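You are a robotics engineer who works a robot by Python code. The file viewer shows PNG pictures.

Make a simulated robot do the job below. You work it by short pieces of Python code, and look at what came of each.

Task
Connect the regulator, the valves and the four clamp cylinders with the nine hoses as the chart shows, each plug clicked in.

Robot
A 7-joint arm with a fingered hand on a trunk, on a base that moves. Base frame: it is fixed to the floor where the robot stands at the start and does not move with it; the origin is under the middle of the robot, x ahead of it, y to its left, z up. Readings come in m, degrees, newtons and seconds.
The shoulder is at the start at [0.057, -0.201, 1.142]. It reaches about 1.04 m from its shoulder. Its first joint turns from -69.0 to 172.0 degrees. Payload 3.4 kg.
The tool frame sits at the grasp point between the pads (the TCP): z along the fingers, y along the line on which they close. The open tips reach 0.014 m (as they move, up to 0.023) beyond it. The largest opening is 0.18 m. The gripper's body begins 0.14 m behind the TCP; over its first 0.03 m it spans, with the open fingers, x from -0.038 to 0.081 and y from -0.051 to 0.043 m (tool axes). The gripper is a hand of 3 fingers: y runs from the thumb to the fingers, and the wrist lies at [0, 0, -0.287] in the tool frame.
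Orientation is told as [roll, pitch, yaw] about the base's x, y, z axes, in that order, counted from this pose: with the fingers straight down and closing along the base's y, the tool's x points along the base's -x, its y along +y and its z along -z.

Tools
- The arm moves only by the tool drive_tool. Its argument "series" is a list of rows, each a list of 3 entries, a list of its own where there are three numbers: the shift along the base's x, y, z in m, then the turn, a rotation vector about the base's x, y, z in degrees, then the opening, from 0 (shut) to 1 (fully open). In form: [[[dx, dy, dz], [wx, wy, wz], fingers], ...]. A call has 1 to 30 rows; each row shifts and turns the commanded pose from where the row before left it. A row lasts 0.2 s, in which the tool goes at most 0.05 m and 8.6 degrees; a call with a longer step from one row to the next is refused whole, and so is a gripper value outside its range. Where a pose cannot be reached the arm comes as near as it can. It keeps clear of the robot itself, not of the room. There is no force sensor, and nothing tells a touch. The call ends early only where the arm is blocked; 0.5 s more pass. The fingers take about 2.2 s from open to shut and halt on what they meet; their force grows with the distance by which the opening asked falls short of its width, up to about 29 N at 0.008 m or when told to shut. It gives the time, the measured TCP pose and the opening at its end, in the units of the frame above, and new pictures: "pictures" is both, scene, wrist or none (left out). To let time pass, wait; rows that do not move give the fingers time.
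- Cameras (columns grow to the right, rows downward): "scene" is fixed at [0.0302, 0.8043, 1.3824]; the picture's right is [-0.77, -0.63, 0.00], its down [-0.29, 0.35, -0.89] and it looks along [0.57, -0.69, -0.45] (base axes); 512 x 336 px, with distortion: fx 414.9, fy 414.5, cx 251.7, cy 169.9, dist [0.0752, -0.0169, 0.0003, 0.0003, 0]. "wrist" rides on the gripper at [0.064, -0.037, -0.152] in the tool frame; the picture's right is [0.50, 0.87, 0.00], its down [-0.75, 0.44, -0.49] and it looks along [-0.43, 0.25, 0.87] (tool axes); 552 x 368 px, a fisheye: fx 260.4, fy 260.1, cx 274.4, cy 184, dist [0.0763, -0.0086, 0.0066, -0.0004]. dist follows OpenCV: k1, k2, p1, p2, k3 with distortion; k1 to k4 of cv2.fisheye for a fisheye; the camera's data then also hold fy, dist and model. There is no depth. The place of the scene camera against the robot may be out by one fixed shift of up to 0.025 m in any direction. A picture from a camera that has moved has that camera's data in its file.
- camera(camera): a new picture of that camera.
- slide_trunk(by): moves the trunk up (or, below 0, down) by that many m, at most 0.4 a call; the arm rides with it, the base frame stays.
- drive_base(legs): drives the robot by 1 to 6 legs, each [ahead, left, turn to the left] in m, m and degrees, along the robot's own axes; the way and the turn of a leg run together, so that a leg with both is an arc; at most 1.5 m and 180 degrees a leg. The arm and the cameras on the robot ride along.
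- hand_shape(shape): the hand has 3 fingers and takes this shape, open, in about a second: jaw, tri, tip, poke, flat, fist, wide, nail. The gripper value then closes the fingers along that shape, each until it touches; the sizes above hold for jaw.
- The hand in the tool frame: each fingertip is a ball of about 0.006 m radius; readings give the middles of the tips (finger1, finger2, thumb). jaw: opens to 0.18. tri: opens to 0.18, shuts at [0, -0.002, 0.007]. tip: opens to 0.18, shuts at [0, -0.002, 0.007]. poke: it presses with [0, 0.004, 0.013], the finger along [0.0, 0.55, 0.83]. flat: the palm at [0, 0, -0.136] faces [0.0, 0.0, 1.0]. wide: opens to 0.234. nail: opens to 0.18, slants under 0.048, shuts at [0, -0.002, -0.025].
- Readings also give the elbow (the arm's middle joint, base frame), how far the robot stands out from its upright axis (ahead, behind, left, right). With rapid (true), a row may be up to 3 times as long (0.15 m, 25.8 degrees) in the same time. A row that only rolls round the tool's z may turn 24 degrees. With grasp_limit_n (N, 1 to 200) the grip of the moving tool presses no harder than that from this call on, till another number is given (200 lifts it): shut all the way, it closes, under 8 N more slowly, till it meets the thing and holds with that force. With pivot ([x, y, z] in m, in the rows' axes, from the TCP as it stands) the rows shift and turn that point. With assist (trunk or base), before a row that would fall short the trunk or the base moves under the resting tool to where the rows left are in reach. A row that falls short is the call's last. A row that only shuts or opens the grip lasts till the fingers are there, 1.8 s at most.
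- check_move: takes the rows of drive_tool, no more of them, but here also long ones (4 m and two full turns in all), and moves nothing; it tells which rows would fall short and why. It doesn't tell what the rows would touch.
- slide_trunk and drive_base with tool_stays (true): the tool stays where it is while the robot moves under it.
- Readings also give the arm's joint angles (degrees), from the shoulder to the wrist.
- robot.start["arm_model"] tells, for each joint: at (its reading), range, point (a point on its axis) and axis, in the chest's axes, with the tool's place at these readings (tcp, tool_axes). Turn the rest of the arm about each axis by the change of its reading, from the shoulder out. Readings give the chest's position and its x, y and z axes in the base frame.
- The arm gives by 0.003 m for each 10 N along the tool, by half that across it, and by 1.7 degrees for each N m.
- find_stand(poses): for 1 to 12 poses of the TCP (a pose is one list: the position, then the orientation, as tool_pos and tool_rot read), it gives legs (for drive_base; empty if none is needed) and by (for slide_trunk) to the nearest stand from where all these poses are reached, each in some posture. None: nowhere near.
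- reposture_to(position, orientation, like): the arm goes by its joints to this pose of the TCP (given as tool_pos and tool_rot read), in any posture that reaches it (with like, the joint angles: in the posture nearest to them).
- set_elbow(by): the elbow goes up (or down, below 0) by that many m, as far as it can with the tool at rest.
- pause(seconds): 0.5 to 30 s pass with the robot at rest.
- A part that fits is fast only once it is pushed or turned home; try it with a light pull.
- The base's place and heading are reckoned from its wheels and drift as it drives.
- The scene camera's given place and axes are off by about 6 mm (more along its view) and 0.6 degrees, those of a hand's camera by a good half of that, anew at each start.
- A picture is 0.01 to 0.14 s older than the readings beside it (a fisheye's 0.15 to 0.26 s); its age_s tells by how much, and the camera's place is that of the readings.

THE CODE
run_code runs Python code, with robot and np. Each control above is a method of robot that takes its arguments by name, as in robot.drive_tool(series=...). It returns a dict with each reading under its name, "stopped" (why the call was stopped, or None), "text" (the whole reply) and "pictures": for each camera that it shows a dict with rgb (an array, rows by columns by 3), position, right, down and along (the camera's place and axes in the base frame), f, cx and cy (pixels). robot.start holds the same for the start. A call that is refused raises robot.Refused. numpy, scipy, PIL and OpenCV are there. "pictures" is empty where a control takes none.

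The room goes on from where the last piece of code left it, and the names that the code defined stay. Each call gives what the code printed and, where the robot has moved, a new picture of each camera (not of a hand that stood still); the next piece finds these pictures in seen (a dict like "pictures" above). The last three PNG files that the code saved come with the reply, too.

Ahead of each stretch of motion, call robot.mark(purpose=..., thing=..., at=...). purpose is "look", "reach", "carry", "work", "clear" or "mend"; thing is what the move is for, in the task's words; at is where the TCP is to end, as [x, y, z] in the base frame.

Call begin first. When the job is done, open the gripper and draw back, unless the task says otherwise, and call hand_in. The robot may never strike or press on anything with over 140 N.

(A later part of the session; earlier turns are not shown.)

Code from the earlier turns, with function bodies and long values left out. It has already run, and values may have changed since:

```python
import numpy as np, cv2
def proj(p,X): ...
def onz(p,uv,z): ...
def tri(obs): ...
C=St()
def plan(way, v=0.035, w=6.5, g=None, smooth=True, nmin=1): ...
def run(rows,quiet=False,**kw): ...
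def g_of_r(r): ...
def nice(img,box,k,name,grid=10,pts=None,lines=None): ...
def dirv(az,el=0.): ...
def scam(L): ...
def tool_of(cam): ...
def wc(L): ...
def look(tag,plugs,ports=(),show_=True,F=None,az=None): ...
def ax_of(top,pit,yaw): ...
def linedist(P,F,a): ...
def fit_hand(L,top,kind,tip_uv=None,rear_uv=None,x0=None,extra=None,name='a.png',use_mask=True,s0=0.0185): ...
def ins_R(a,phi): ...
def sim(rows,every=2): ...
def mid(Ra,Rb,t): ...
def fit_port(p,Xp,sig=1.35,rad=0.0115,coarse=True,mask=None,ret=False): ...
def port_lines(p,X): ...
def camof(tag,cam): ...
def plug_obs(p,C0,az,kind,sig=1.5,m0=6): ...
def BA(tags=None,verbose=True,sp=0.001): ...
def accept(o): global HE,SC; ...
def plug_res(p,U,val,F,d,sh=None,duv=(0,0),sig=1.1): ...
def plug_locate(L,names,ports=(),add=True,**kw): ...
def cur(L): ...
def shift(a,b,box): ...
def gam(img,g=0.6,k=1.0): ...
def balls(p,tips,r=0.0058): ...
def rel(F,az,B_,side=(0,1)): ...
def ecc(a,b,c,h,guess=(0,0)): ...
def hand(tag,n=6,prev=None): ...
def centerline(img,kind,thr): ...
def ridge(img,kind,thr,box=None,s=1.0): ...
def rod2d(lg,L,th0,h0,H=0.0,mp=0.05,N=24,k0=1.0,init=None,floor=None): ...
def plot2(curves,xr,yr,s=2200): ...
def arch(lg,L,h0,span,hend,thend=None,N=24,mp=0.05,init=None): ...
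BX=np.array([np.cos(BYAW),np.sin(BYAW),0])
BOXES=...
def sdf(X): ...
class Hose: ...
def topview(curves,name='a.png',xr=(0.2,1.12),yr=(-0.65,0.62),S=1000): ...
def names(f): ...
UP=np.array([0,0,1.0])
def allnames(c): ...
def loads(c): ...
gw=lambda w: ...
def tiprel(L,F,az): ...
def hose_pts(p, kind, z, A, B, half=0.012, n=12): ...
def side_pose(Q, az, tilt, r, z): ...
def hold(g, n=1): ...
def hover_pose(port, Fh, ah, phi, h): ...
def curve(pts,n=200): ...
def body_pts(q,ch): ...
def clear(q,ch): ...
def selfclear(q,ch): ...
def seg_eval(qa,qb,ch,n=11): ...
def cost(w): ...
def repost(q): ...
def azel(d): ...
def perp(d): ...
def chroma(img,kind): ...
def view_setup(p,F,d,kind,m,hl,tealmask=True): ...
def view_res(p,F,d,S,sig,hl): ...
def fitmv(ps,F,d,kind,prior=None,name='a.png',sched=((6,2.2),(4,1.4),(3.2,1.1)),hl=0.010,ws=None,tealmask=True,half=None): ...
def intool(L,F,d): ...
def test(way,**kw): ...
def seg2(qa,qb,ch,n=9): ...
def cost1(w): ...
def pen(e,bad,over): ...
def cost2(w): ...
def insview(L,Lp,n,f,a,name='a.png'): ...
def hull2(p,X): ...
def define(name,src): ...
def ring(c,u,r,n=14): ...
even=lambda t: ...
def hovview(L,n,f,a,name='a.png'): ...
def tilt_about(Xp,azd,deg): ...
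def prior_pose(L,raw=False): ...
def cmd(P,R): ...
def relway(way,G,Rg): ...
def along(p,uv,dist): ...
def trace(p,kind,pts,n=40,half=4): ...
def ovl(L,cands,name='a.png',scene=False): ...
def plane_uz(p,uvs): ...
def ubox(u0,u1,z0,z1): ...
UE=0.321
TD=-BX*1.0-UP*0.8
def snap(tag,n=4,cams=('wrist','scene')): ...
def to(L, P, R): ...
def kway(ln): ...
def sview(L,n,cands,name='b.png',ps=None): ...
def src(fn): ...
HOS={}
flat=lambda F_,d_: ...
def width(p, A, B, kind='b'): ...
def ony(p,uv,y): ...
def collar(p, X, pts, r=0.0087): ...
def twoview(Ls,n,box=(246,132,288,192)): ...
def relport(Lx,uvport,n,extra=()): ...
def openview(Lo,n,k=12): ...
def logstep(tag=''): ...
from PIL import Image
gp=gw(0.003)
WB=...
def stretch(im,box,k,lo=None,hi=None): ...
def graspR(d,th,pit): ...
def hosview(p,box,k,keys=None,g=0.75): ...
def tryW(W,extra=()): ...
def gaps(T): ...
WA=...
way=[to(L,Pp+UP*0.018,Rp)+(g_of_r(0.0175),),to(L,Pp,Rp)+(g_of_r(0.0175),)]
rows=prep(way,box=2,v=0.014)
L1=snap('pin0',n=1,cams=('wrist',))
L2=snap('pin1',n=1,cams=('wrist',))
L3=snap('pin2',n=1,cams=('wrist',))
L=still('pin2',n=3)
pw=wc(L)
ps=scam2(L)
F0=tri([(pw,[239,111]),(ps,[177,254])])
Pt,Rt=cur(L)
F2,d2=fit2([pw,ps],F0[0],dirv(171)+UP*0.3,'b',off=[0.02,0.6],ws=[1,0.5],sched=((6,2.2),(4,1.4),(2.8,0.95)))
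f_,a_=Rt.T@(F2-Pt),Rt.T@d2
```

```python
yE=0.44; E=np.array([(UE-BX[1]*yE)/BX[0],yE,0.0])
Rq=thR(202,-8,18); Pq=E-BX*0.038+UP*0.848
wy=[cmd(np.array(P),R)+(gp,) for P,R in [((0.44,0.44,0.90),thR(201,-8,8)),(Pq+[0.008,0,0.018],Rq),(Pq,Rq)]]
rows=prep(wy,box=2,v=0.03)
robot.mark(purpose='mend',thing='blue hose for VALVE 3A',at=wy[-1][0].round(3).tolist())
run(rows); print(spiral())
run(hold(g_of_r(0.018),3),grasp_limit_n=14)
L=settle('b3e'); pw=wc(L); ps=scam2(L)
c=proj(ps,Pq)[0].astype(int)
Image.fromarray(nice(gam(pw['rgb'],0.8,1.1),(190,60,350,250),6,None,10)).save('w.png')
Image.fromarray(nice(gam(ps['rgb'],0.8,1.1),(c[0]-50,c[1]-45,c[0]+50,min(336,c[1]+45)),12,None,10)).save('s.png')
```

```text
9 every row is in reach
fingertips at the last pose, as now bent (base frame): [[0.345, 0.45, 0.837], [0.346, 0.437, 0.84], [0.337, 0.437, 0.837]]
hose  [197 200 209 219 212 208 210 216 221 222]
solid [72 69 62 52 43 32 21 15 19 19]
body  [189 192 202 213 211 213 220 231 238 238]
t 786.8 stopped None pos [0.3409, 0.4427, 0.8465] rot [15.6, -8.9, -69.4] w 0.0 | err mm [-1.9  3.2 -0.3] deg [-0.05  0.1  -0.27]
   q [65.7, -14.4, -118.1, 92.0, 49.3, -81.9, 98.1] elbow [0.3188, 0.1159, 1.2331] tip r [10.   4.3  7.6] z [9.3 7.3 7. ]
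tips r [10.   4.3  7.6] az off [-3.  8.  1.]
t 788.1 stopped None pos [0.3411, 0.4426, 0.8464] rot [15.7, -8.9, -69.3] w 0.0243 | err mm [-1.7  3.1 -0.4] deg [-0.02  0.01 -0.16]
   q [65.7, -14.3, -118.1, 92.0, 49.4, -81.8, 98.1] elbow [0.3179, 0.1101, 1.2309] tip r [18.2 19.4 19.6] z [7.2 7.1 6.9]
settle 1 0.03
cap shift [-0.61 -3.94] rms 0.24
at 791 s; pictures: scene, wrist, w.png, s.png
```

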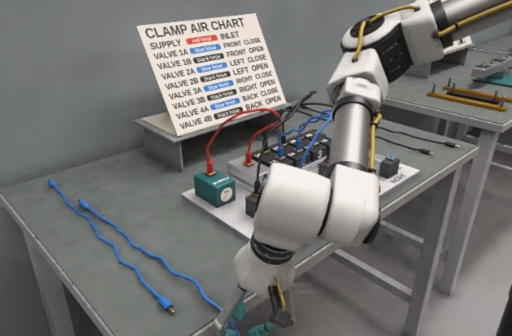

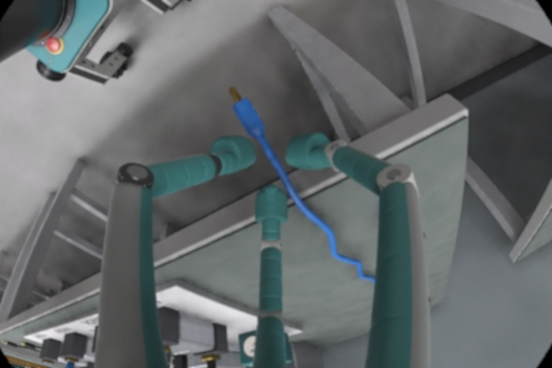

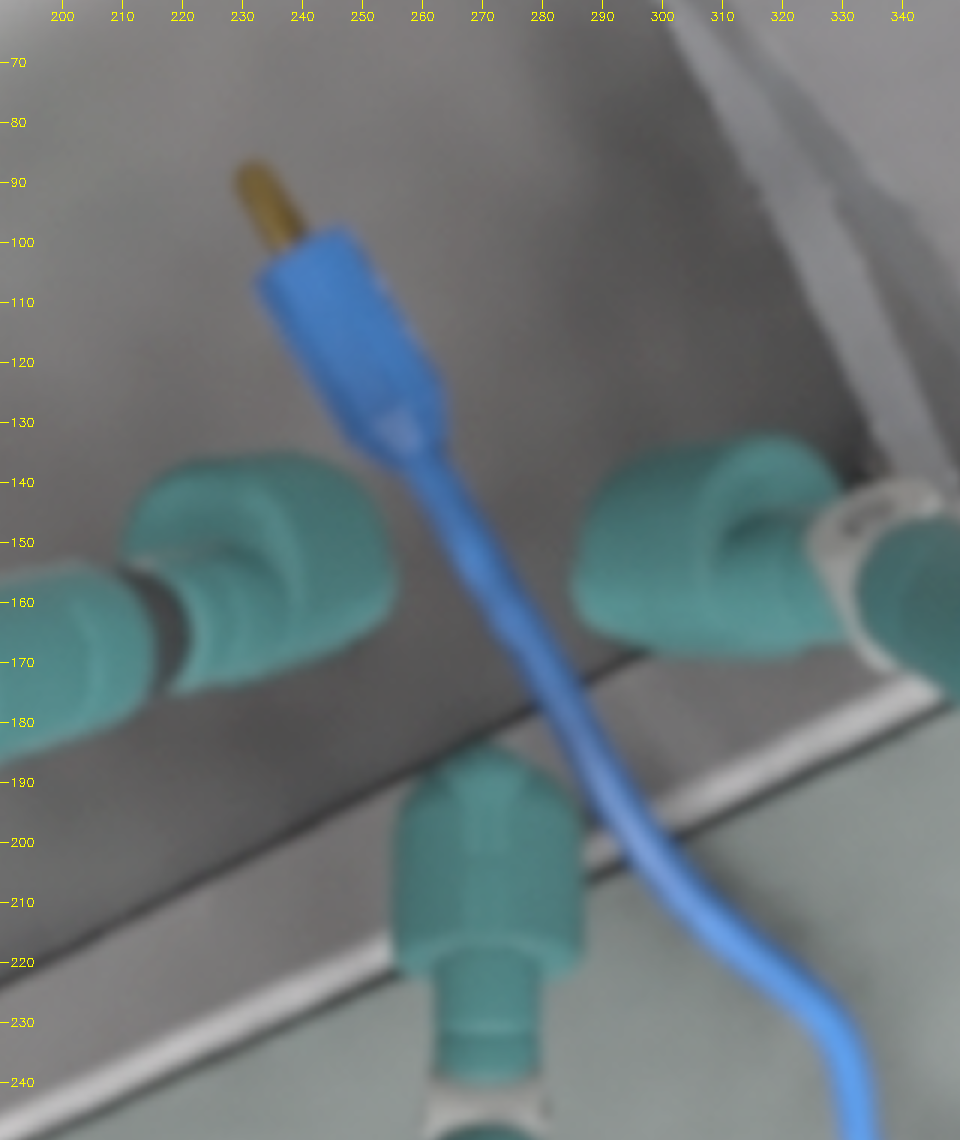

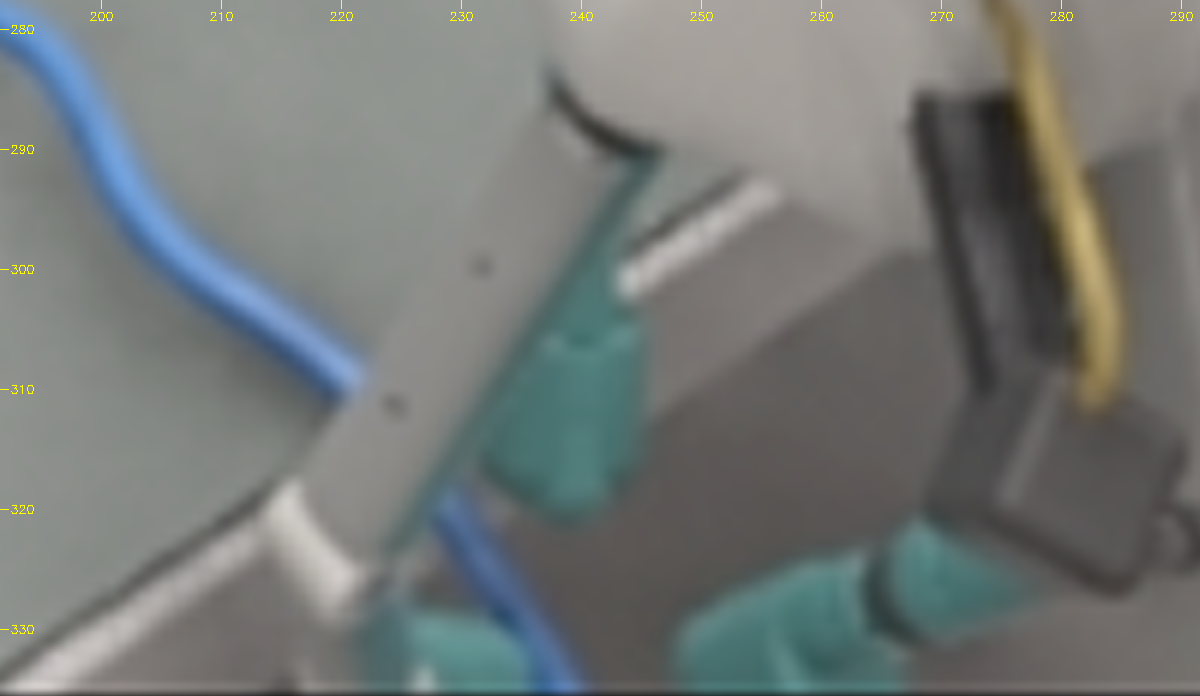

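```python
Pt,Rt=cur(L); tt=lambda X_:((Rt.T@(X_-Pt))*1e3).round(1)
best=None
for el in (-20,-35):
  for D in (0.165,0.18):
    F0=np.array(along(pw,[239.5,103],D)).ravel()
    F2,d2=fit2([pw],F0,dirv(172)*np.cos(np.radians(el))+UP*np.sin(np.radians(el)),'b',off=[0.02],sched=((5,1.8),(4,1.4),(2.8,0.95)))
    print('   tool',tt(F2),'rear',tt(F2-d2*0.029),'46mm',tt(F2-d2*0.046))
print('edge',onz(pw,[298,201],0.848)[0], tt(onz(pw,[298,201],0.848)[0]), onz(pw,[298,201],0.848)[0]@BX-UE, 'table edge px',[round(onz(pw,u,0.845)[0]@BX-UE,4) for u in ((230,228),(320,187))])
print(match3(pw,[(262,141),(268,152),(275,164),(282,177)],ps,[(222,311),(229,319.5),(234,328),(238.5,335.5),(243,343)]).round(4))
```

```text
F [0.3105 0.4548 0.8047] az,el [167.3  -3.3] sd [0.4 0.3 0.8] [0.3 1.2] rad/off [ 0.08 -0.   -0.  ] cost 75
   tool [ 24.1 -38.5  30.9] rear [  8.1 -15.4  38.2] 46mm [-1.2 -1.9 42.4]
F [0.3107 0.4547 0.8041] az,el [167.4  -3.5] sd [0.4 0.3 0.9] [0.3 1.2] rad/off [ 0.08 -0.   -0.  ] cost 75
   tool [ 24.  -38.6  31.5] rear [  8.  -15.4  38.7] 46mm [-1.3 -1.9 42.9]
F [0.313  0.4528 0.797 ] az,el [176.7 -42.5] sd [0.4 0.3 0.9] [0.4 1. ] rad/off [ 0.07 -0.   -0.  ] cost 51
   tool [ 22.5 -39.1  39.1] rear [ 10.9 -15.5  27. ] 46mm [ 4.2 -1.6 19.9]
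F [0.313  0.4527 0.7968] az,el [176.7 -42.4] sd [0.4 0.3 0.9] [0.4 1. ] rad/off [ 0.07 -0.   -0.  ] cost 51
   tool [ 22.5 -39.2  39.2] rear [ 10.9 -15.4  27.2] 46mm [ 4.1 -1.5 20.1]
edge [0.38137816 0.44605038 0.848     ] [-15.3  32.6  11.6] -0.0015353217335651315 table edge px [np.float64(-0.0046), np.float64(-0.0013)]
[[0.3418 0.4484 0.8127 0.0565]
 [0.35   0.447  0.8175 0.0473]
 [0.3581 0.4463 0.8243 0.0326]
 [0.3679 0.4445 0.8302 0.0545]]
at 791 s; pictures: a.png
```

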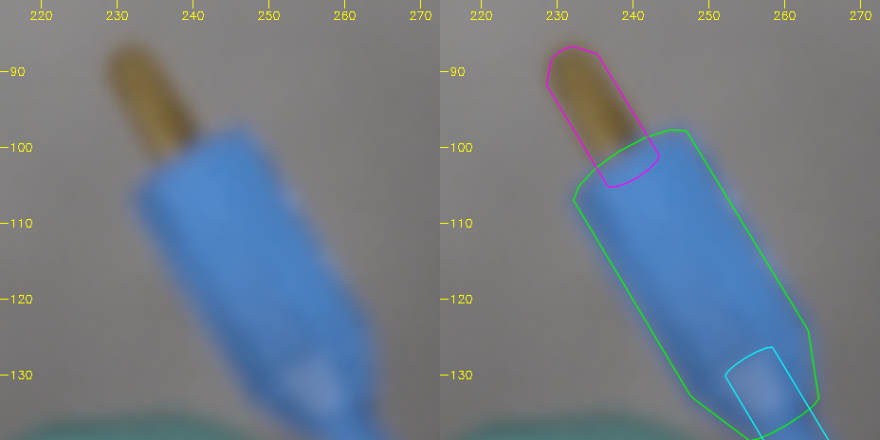

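```python
Hp=np.array([0.348,0.4503,0.825]); Rq=thR(204,-6,30); Pq=Hp-dirv(84)*0.0025-Rq[:,2]*0.002
way=[to(L,Pq,Rq)+(g_of_r(0.018),)]
rows=prep(way,box=2,v=0.012,w=5)
robot.mark(purpose='mend',thing='blue hose for VALVE 3A',at=way[-1][0].round(3).tolist())
run(rows+hold(g_of_r(0.018),1)); L1=snap('pin0',n=2,cams=('wrist',))
run(hold(gp,4),grasp_limit_n=5); print(spiral(),((C.p-C.cp)*1e3).round(1)); T=C.tips; print(np.linalg.norm(T[0]-T[1]),np.linalg.norm(T[0]-T[2]))
L2=snap('pin1',n=2,cams=('wrist',))
Image.fromarray(np.hstack([nice(gam(wc(x)['rgb'],0.8,1.1),(215,100,325,225),7,None,10) for x in (L1,L2)])).save('b.png')
```

```text
5 every row is in reach
fingertips at the last pose, as now bent (base frame): [[0.35, 0.458, 0.818], [0.361, 0.429, 0.827], [0.333, 0.431, 0.81]]
hose  [217 218 219 222 224 225]
solid [12 11  9  7  6  6]
body  [238 240 243 247 250 251]
t 792.5 stopped None pos [0.3441, 0.4414, 0.8245] rot [26.7, -14.8, -69.3] w 0.0243 | err mm [-1.9  2.4 -1. ] deg [-0.14 -0.14 -0.1 ]
   q [56.1, -15.6, -121.8, 87.7, 31.6, -89.1, 98.7] elbow [0.2854, 0.1213, 1.1814] tip r [18.2 19.4 19.6] z [7.2 7.1 6.9]
t 794.4 stopped None pos [0.3439, 0.4412, 0.8245] rot [26.7, -14.8, -69.3] w 0.0 | err mm [-2.1  2.2 -1. ] deg [-0.14 -0.14 -0.1 ]
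   q [56.1, -15.6, -121.9, 87.7, 31.7, -89.2, 98.7] elbow [0.2854, 0.1213, 1.1814] tip r [13.2  6.7  4.3] z [7.9 8.7 7.8]
tips r [13.2  6.7  4.3] az off [ 1. -0.  1.] [-2.1  2.2 -1. ]
0.017453079957417253 0.015768956845650887
at 795 s; pictures: scene, wrist, b.png
```

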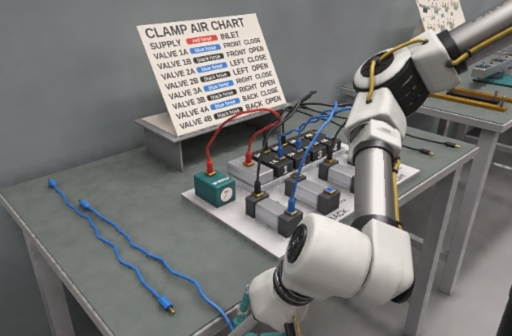

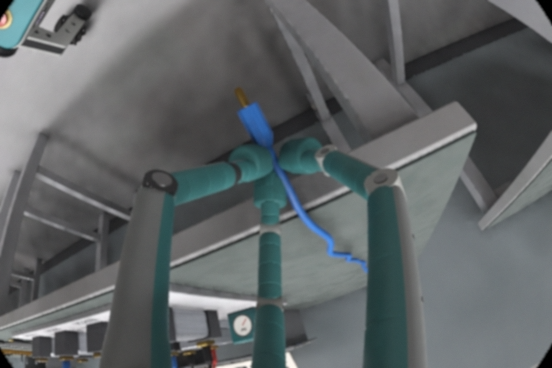

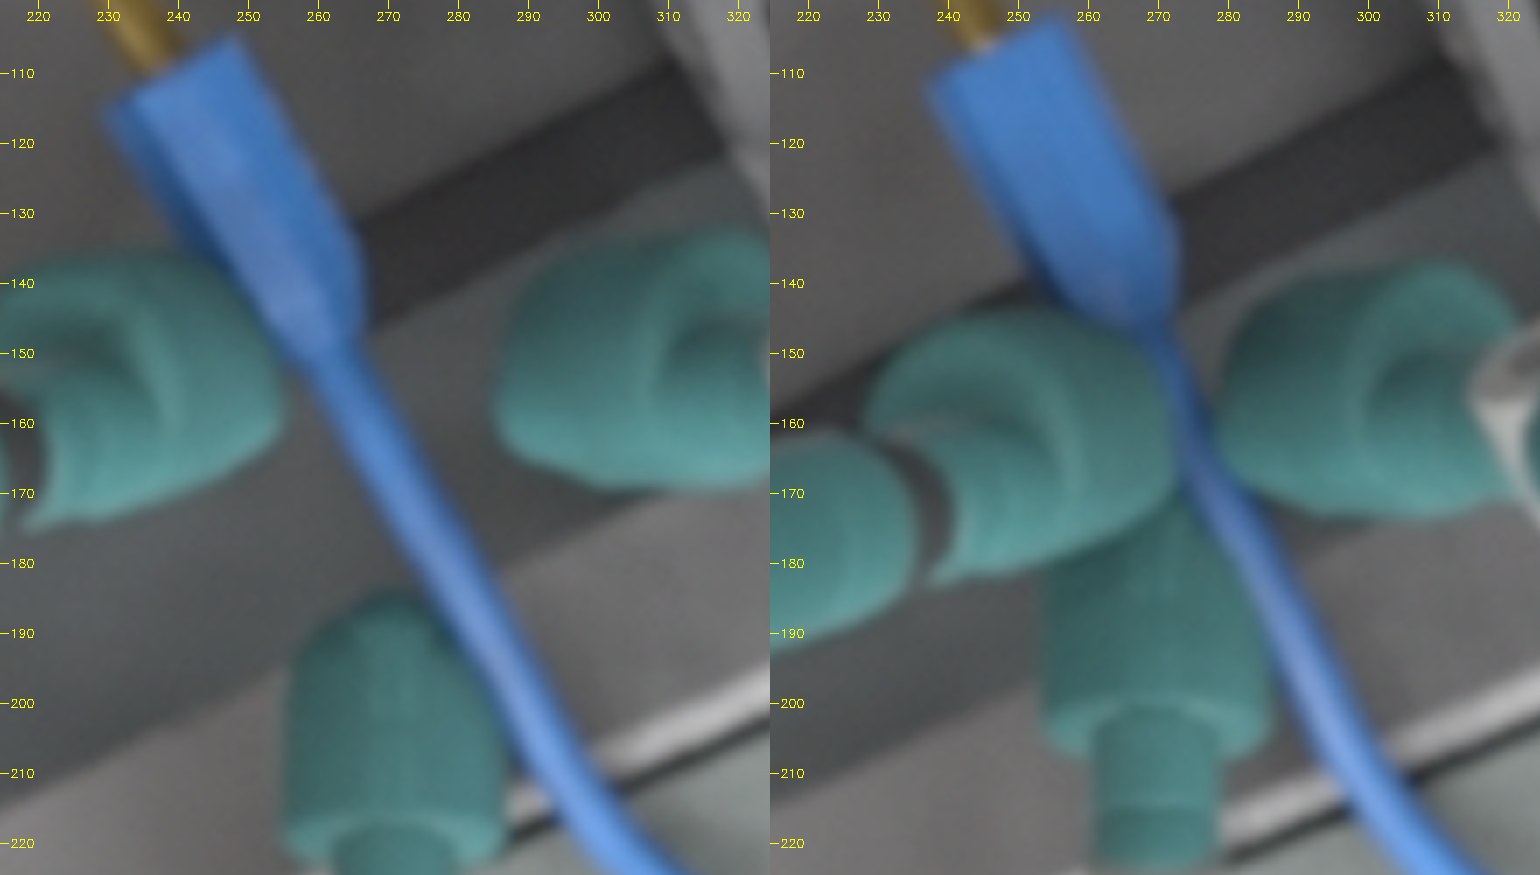

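```python
WA=[((0.345,0.447,0.875),thR(204,-6,22)),((0.42,0.44,0.99),thR(210,10,10)),((0.58,0.42,1.18),thR(238,32,18)),((0.745,0.385,1.36),thR(270,27,41)),((0.757,0.25,1.378),thR(278,19,36)),((0.725,0.0,1.385),thR(280,0,28)),((0.692,-0.28,1.385),thR(278,-20,29)),((0.735,-0.405,1.385),thR(275,-28,40))]
wy=[cmd(np.array(P),R)+(gp,) for P,R in WA]; wyB=[cmd(np.array(P),R)+(gp,) for P,R in WB]
t=robot.check_move(series=longrows(wy+wyB))['text']; print(t[:200])
if t.startswith('every'):
    robot.mark(purpose='carry',thing='blue hose to the right of the board',at=wyB[-1][0].round(3).tolist())
    rows=plan2(wy[:4],box=4,v=0.045,w=8.4); print(len(rows)); run(rows); print(spiral())
    L3=snap('lift',n=1)
    Image.fromarray(cv2.resize(np.clip(wc(L3)['rgb'],0,255).astype(np.uint8),None,fx=2,fy=2,interpolation=cv2.INTER_CUBIC)).save('w.png')
```

```text
every row is in reach
fingertips at the last pose, as now bent (base frame): [[0.231, -0.314, 0.817], [0.232, -0.331, 0.816], [0.223, -0.328, 0.817]]
20
t 799.4 stopped None pos [0.7434, 0.3795, 1.3561] rot [22.2, -36.1, -7.3] w 0.0 | err mm [-0.1 -0.6 -2.7] deg [ 0.49 -0.39  0.03]
   q [97.7, 2.1, -78.2, 72.0, 65.0, -73.4, -18.3] elbow [0.372, 0.0077, 1.4567] tip r [12.2  5.   3.6] z [9.2 9.5 8.7]
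tips r [12.2  5.   3.6] az off [ 9. 13.  2.]
at 800 s; pictures: scene, wrist, w.png
```

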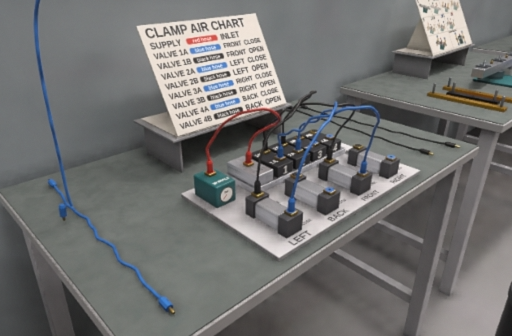

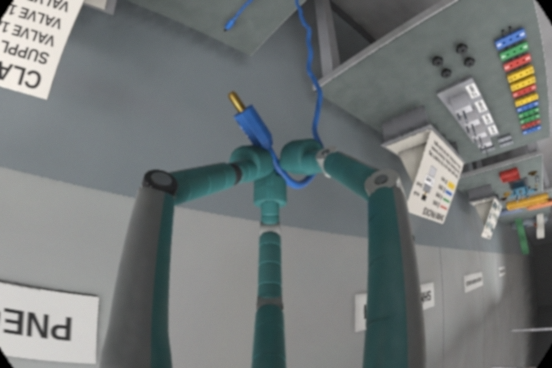

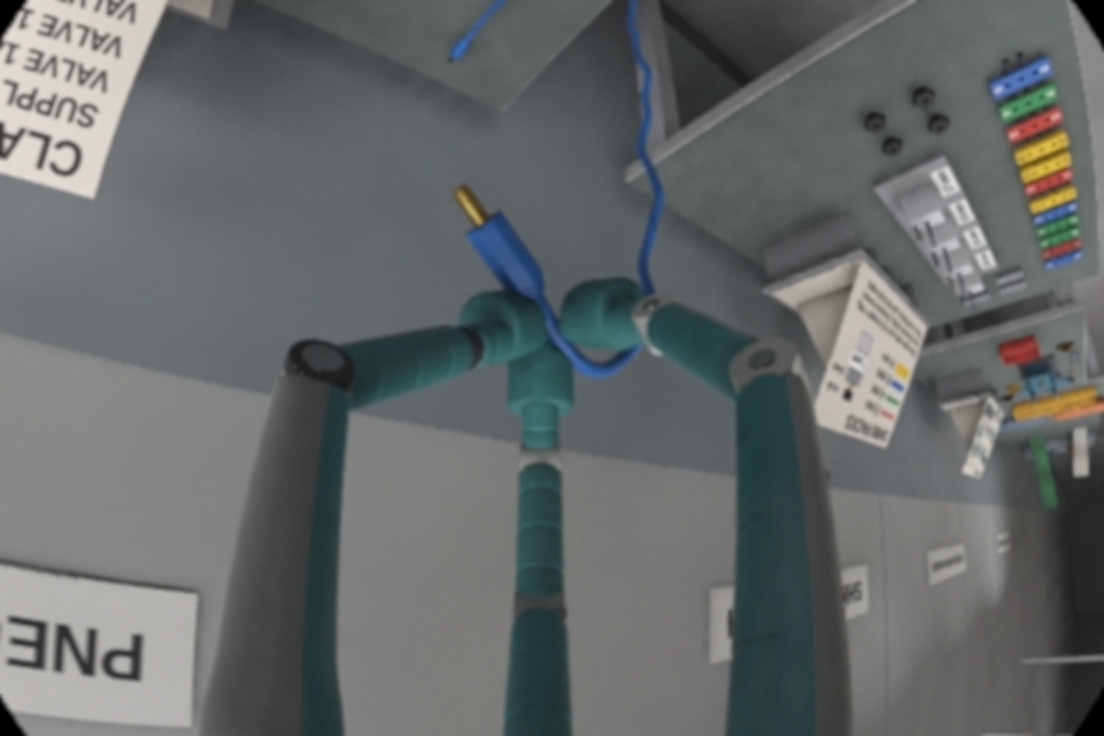

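```python
wy2=[cmd(np.array(P),R)+(gp,) for P,R in [((0.745,0.25,1.378),thR(280,19,34)),((0.715,0.0,1.385),thR(282,0,27)),((0.688,-0.28,1.385),thR(278,-20,29)),((0.735,-0.405,1.385),thR(275,-28,40))]]
rows=plan2(wy2,box=6,v=0.045,w=8.4); print(len(rows)); run(rows); print(spiral())
T=C.tips; gap=min(np.linalg.norm(T[0]-T[1]),np.linalg.norm(T[0]-T[2])); print('gap',gap)
Lf=snap('far',n=1)
assert gap>0.0125
rows=plan2(wyB,box=3,v=0.04,w=8.4); run(rows); print(spiral())
L3=snap('laid',n=2)
Image.fromarray(cv2.resize(np.clip(wc(L3)['rgb'],0,255).astype(np.uint8),None,fx=2,fy=2,interpolation=cv2.INTER_CUBIC)).save('w.png')
Image.fromarray(np.hstack([nice(gam(scam(x)['rgb'],0.8,1.1),(240,40,512,240),3,None,20) for x in (Lf,L3)])).save('s.png')
```

```text
24
t 809.3 stopped None pos [0.7335, -0.4101, 1.3819] rot [-24.4, -32.9, 12.1] w 0.0 | err mm [-1.1 -0.1 -1.9] deg [ 0.19 -0.24 -0.19]
   q [102.7, 55.3, -82.0, 69.9, 63.7, -79.2, -82.1] elbow [0.229, -0.3092, 1.4589] tip r [12.2  5.   3.6] z [9.2 9.5 8.7]
tips r [12.2  5.   3.6] az off [ 9. 13.  2.]
gap 0.014630447703334304
t 815.4 stopped None pos [0.2269, -0.3283, 0.8237] rot [0.1, 0.0, -71.8] w 0.0 | err mm [-1.6 -0.6 -3.1] deg [ 0.03 -0.1   0.11]
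   q [52.7, 93.8, -107.6, 119.5, 56.9, -43.1, 21.8] elbow [-0.0128, -0.3963, 1.3868] tip r [12.2  6.1  3.6] z [9.2 9.  8.7]
tips r [12.2  6.1  3.6] az off [9. 0. 2.]
at 815 s; pictures: scene, wrist, w.png, s.png
```

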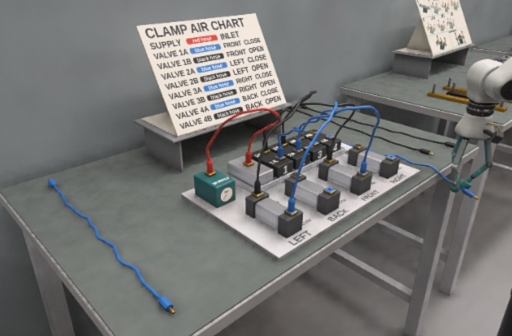

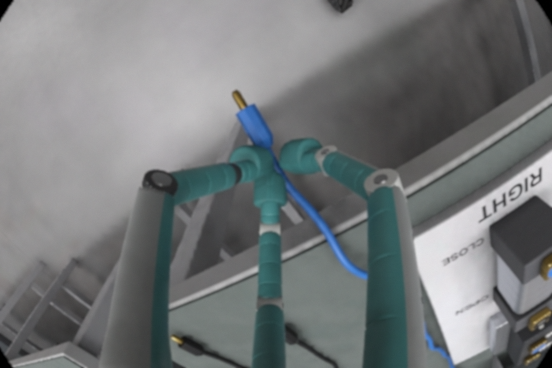

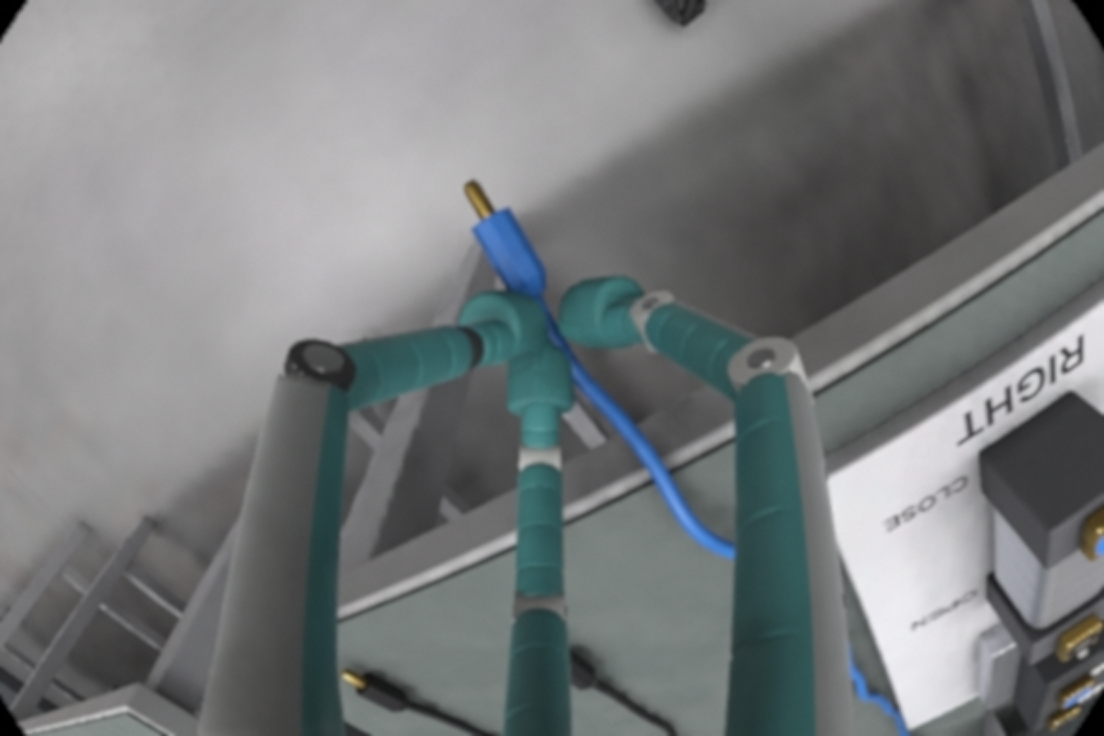

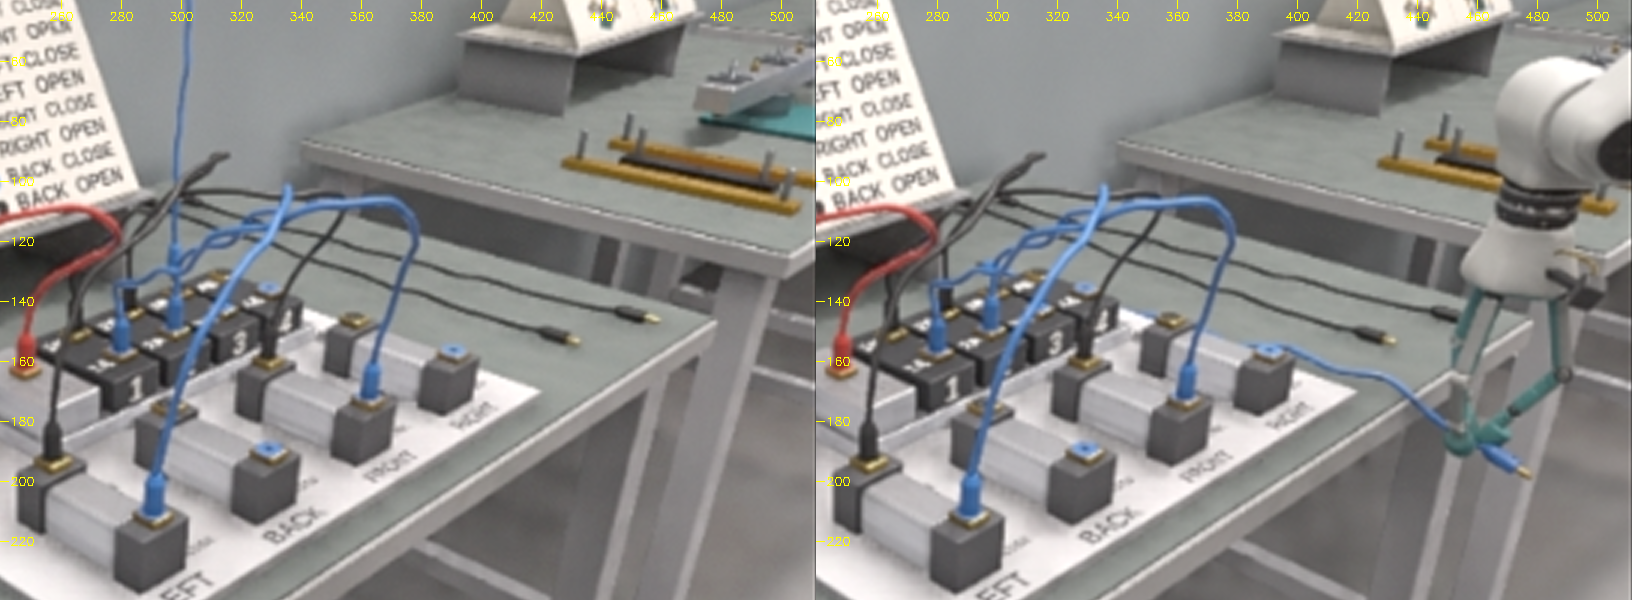

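```python
robot.mark(purpose='reach',thing='blue hose plug for VALVE 3A',at=[0.23,-0.31,0.77])
run(hold(g_of_r(0.024),3),grasp_limit_n=14)
L=settle('b3h'); pw=wc(L); ps=scam2(L)
Image.fromarray(nice(gam(pw['rgb'],0.8,1.1),(220,70,380,250),6,None,10)).save('w.png')
Image.fromarray(nice(gam(ps['rgb'],0.8,1.1),(410,150,490,240),12,None,10)).save('s.png')
```

```text
t 816.7 stopped None pos [0.2273, -0.3282, 0.8238] rot [0.2, 0.0, -71.8] w 0.0375 | err mm [-1.2 -0.5 -3. ] deg [ 0.06 -0.19  0.11]
   q [52.7, 93.8, -107.6, 119.5, 56.9, -43.1, 21.8] elbow [-0.0128, -0.3963, 1.3868] tip r [25.3 24.8 25.3] z [6.8 6.7 7.2]
settle 1 0.02
cap shift [-1.26 -0.5 ] rms 0.25
at 820 s; pictures: scene, wrist, w.png, s.png
```

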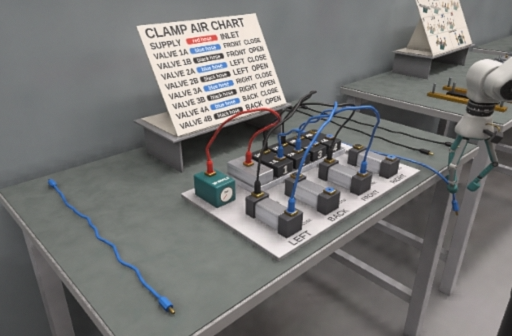

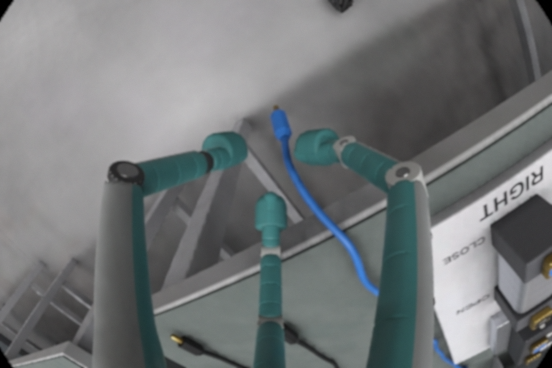

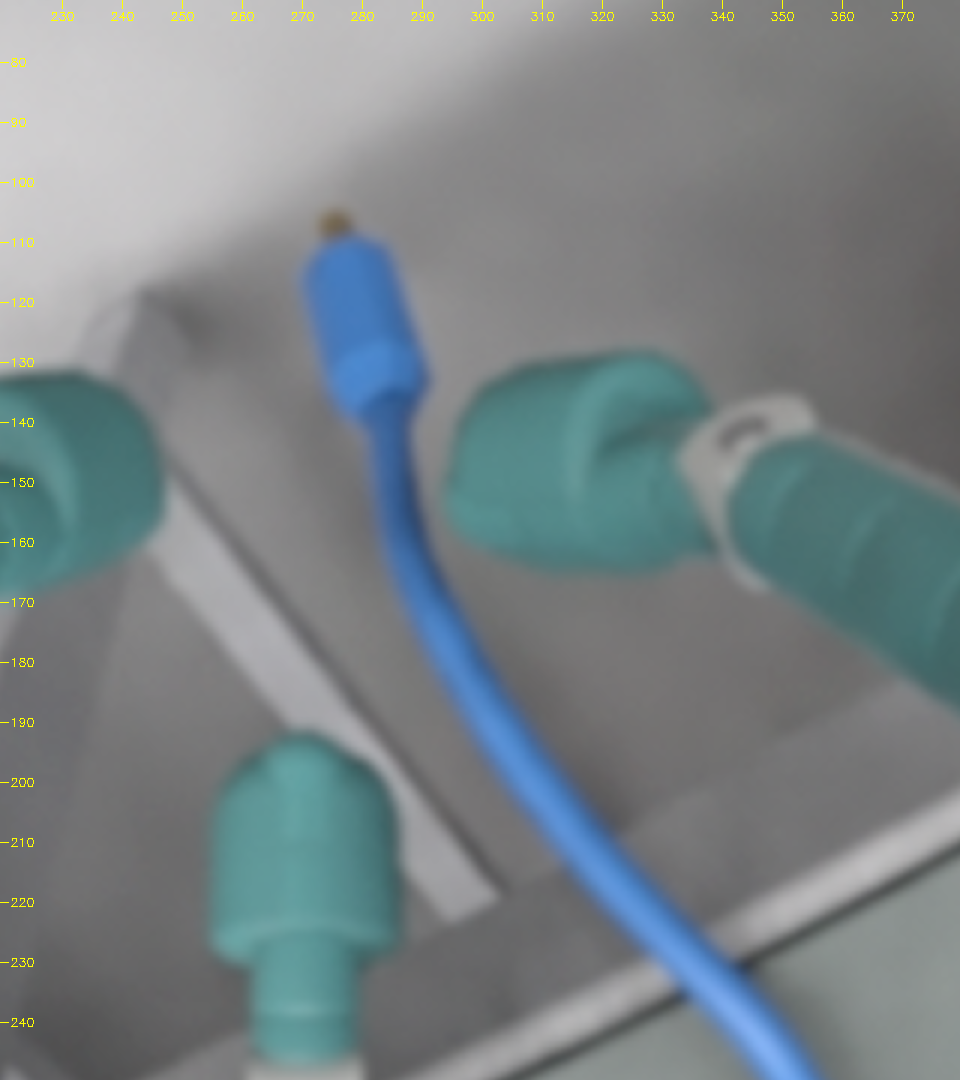

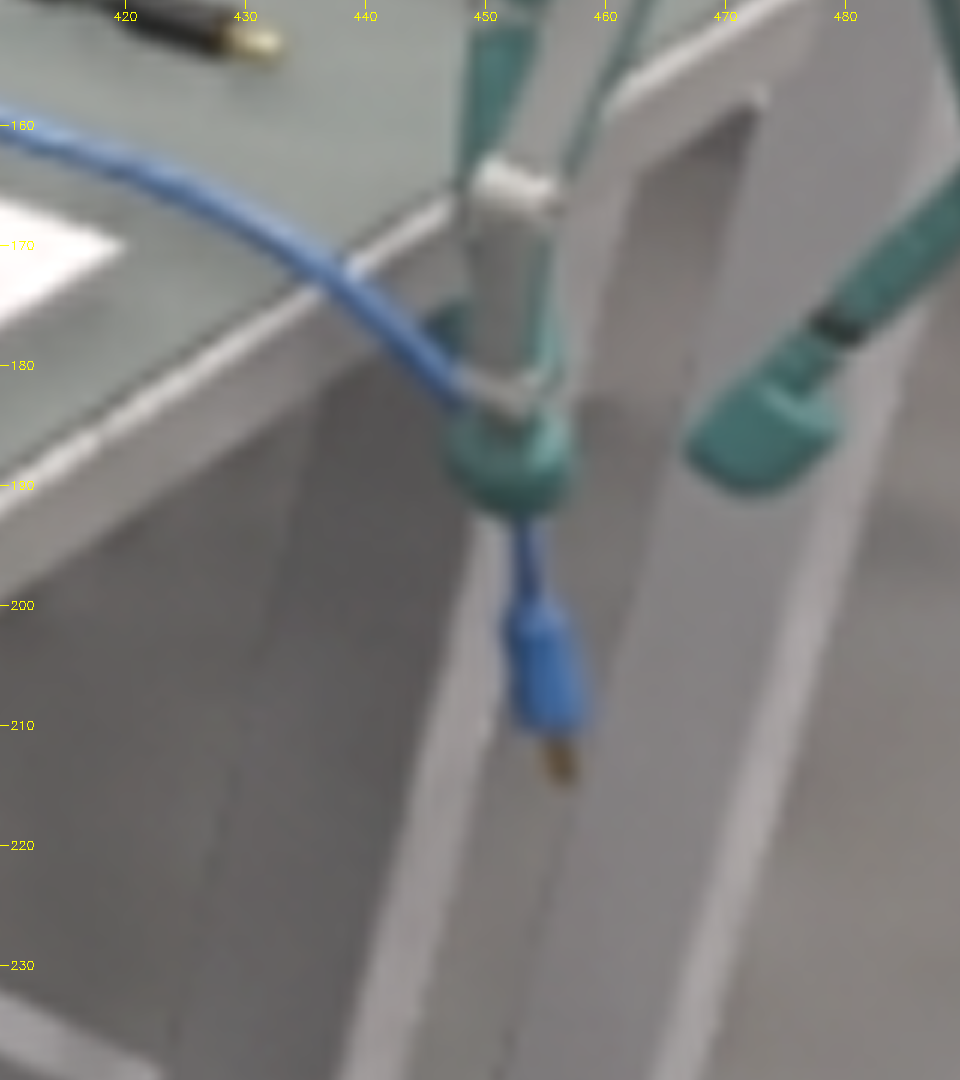

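```python
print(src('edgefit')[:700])
F0,res=tri([(pw,(277.5,116)),(ps,(455.5,210.3))]); Rr,res2=tri([(pw,(284,136)),(ps,(453.8,199.5))]); print(F0,res,Rr,res2,np.linalg.norm(F0-Rr),azel(F0-Rr))
F,d=fit2([pw,ps],F0,F0-Rr,'b',off=[0.02,0.6],ws=[1,0.5])
B=match3(pw,[(285,150),(289,165),(298,185),(312,204),(335,230)],ps,[(453.8,199.5),(453.3,193),(447,182),(437,172),(425,165),(410,158)]); print(B.round(3))
Image.fromarray(np.hstack([cv2.resize(gam(pw['rgb'],0.75,1.1),(828,552)),cv2.resize(gam(ps['rgb'],0.75,1.1),(841,552))])).save('b.png')
```

```text
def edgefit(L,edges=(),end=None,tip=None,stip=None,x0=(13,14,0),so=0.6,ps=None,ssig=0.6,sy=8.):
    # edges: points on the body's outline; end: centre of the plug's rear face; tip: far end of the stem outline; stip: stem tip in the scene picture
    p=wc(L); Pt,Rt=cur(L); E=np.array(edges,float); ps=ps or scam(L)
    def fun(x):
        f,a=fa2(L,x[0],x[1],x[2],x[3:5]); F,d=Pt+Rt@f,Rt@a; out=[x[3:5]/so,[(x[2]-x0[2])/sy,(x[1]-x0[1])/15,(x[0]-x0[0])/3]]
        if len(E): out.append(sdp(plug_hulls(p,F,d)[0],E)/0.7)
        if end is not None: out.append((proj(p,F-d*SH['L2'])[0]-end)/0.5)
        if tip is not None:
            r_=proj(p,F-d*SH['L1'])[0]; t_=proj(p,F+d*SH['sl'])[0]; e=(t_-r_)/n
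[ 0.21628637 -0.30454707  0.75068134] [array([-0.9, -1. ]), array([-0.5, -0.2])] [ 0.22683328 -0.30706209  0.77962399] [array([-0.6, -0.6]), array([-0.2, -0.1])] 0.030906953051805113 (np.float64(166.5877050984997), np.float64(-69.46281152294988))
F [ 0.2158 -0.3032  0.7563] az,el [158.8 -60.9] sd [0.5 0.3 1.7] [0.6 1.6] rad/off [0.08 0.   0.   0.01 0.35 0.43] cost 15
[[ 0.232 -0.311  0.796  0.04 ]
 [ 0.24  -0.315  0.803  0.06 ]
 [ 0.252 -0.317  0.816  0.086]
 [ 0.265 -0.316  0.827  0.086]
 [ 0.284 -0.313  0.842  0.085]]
at 820 s; pictures: a.png, b.png
```

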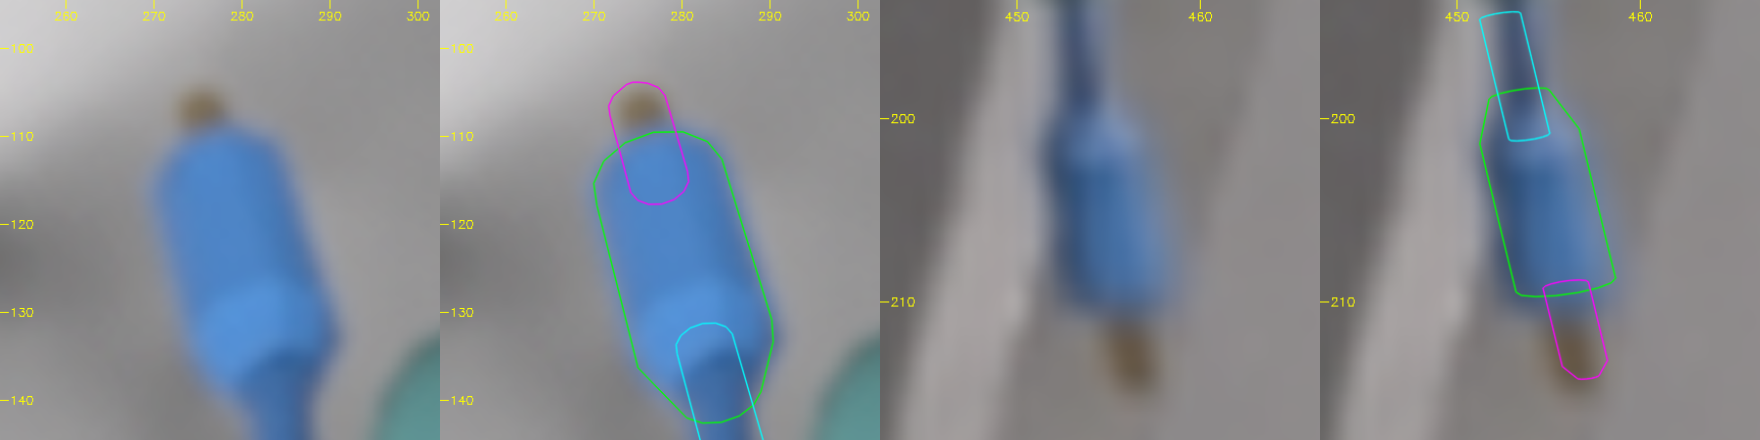

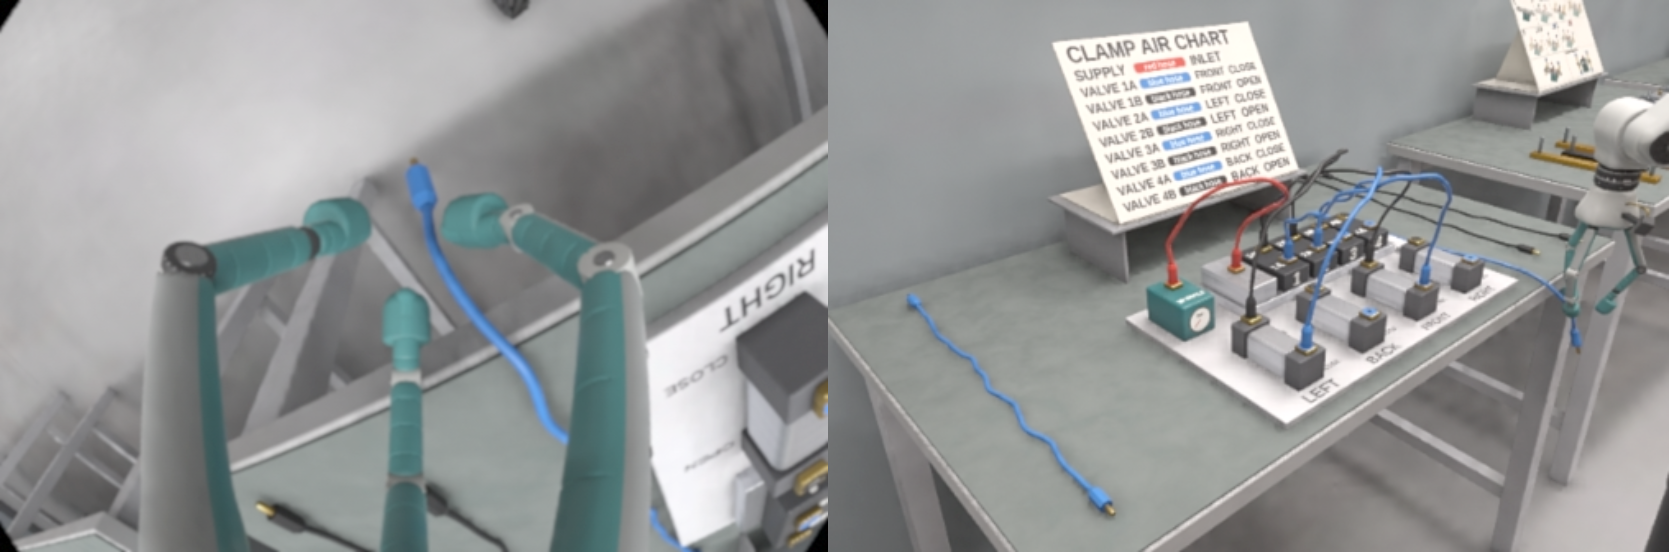

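```python
Hb=np.vstack([F-d*0.029,B[:,:3],[0.31,-0.308,0.848],[0.34,-0.30,0.848],[0.40,-0.30,0.848]])
HOS['B']=Hb
Pt,Rt=cur(L); print('TCP',Pt.round(4),'thumb az',azel(-Rt[:,1]),'z',azel(Rt[:,2]),spiral())
for th in (165,172,180,188):
  for pit in (12,16):
    Rg=graspR(d,th,pit); Pg=encl_pose(F,d,Rg,0.0145)
    way=[to(L,Pg-Rg[:,2]*0.028,Rg)+(g_of_r(0.023),),to(L,Pg,Rg)+(g_of_r(0.021),)]
    rows=plan2(way,box=2,v=0.024); pc=np.array(pathclear(rows,allh()))
    print(th,pit,Pg.round(3),np.round(azel(Rg[:,2])),ok(rows)[0],pc[:,0],pc[:,1])
```

```text
TCP [ 0.228  -0.3219  0.8257] thumb az (np.float64(-161.89457924155735), np.float64(-0.16638031447665005)) z (np.float64(12.433463098322582), np.float64(-89.83280109448862)) tips r [25.3 24.8 25.3] az off [ 1. -0.  0.]
165 12 [ 0.224 -0.307  0.775] [154. -73.] True [12 12 11 10 10 10 11 11 13] [  0   0   1   1   1   1  -6  -7 -10]
165 16 [ 0.224 -0.307  0.775] [150. -77.] True [12 12 12 11 10  9 10 11 13] [ 0  0  2  3  4  5 -1 -3 -5]
172 12 [ 0.224 -0.307  0.775] [149. -72.] True [12 12 11 10 10  9 11 11 13] [ 0  0  0 -1 -3 -4 -4 -4 -4]
172 16 [ 0.224 -0.307  0.775] [142. -76.] True [12 12 11 10  9 11 11 13] [0 0 1 1 1 0 1 2]
180 12 [ 0.224 -0.307  0.775] [144. -71.] True [12 12 10  9  9 11 11 13] [  0  -1  -2  -6  -9 -11 -11 -11]
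180 16 [ 0.224 -0.307  0.775] [134. -74.] True [12 12 10  9  9 11 11 13] [ 0  0 -1 -3 -5 -6 -6 -5]
188 12 [ 0.224 -0.307  0.775] [140. -70.] True [12 11  9  8 11 11 13] [  0  -1  -5 -10 -16 -18 -16]
188 16 [ 0.224 -0.307  0.775] [129. -72.] True [12 11  9  8 10 11 13] [  0  -1  -4  -7 -12 -13 -12]
at 820 s; pictures: scene, wrist
```

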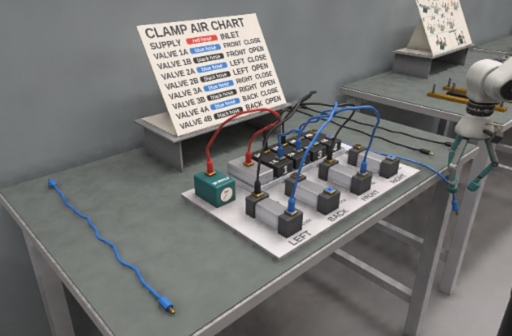

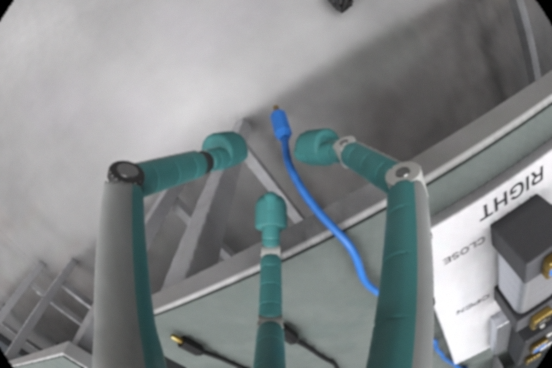

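```python
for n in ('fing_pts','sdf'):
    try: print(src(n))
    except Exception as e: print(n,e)
A=fing_pts(Pt,Rt,0.025); dd=sdf(A[:,:3]); print(type(dd)); dd0=dd[0] if isinstance(dd,tuple) else dd
i=np.argsort(dd0-A[:,3])[:5]; print(i,A[i].round(3),(dd0-A[:,3])[i].round(4))
print(UE,TD, (A[i,:3]@BX-UE).round(3))
print(BOXES if len(str(BOXES))<2500 else str(BOXES)[:2500])
```

```text
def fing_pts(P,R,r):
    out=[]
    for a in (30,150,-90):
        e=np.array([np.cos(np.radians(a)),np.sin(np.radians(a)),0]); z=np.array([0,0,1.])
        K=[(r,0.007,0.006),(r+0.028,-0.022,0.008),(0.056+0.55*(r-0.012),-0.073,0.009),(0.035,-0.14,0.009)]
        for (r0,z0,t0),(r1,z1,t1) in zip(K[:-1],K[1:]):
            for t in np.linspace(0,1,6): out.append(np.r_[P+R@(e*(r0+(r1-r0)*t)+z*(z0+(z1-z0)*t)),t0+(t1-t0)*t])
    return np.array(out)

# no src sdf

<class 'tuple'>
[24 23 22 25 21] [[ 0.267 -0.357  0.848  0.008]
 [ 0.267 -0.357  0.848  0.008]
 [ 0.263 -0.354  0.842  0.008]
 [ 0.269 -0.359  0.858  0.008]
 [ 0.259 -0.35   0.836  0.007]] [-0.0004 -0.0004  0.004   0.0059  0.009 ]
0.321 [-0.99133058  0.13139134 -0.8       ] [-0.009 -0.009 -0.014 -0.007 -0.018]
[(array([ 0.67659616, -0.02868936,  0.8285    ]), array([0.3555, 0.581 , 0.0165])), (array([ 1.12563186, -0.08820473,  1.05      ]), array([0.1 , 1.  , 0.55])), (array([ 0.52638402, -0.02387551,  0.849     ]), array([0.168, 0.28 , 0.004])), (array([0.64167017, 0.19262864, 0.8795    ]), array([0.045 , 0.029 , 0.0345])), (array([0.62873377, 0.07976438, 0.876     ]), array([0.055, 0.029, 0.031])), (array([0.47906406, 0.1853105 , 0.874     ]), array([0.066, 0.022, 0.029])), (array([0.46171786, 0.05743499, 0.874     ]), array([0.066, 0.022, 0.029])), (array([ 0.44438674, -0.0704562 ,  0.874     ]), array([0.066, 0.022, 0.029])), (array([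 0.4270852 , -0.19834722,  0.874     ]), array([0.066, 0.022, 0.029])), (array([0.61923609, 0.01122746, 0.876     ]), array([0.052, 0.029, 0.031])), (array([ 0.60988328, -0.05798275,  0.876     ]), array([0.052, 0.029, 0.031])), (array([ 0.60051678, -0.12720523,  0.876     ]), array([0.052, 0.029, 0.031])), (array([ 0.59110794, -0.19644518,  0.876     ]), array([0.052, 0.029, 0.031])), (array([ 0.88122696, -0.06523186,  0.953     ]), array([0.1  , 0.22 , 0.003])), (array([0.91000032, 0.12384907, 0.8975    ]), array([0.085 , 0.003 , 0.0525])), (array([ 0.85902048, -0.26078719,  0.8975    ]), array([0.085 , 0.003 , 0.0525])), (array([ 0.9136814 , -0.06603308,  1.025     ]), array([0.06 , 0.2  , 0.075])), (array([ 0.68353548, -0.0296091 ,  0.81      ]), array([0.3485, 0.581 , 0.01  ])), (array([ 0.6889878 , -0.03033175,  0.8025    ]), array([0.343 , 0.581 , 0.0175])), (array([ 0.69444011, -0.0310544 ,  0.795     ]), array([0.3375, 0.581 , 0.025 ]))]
at 820 s; pictures: none, as the robot has not moved
```

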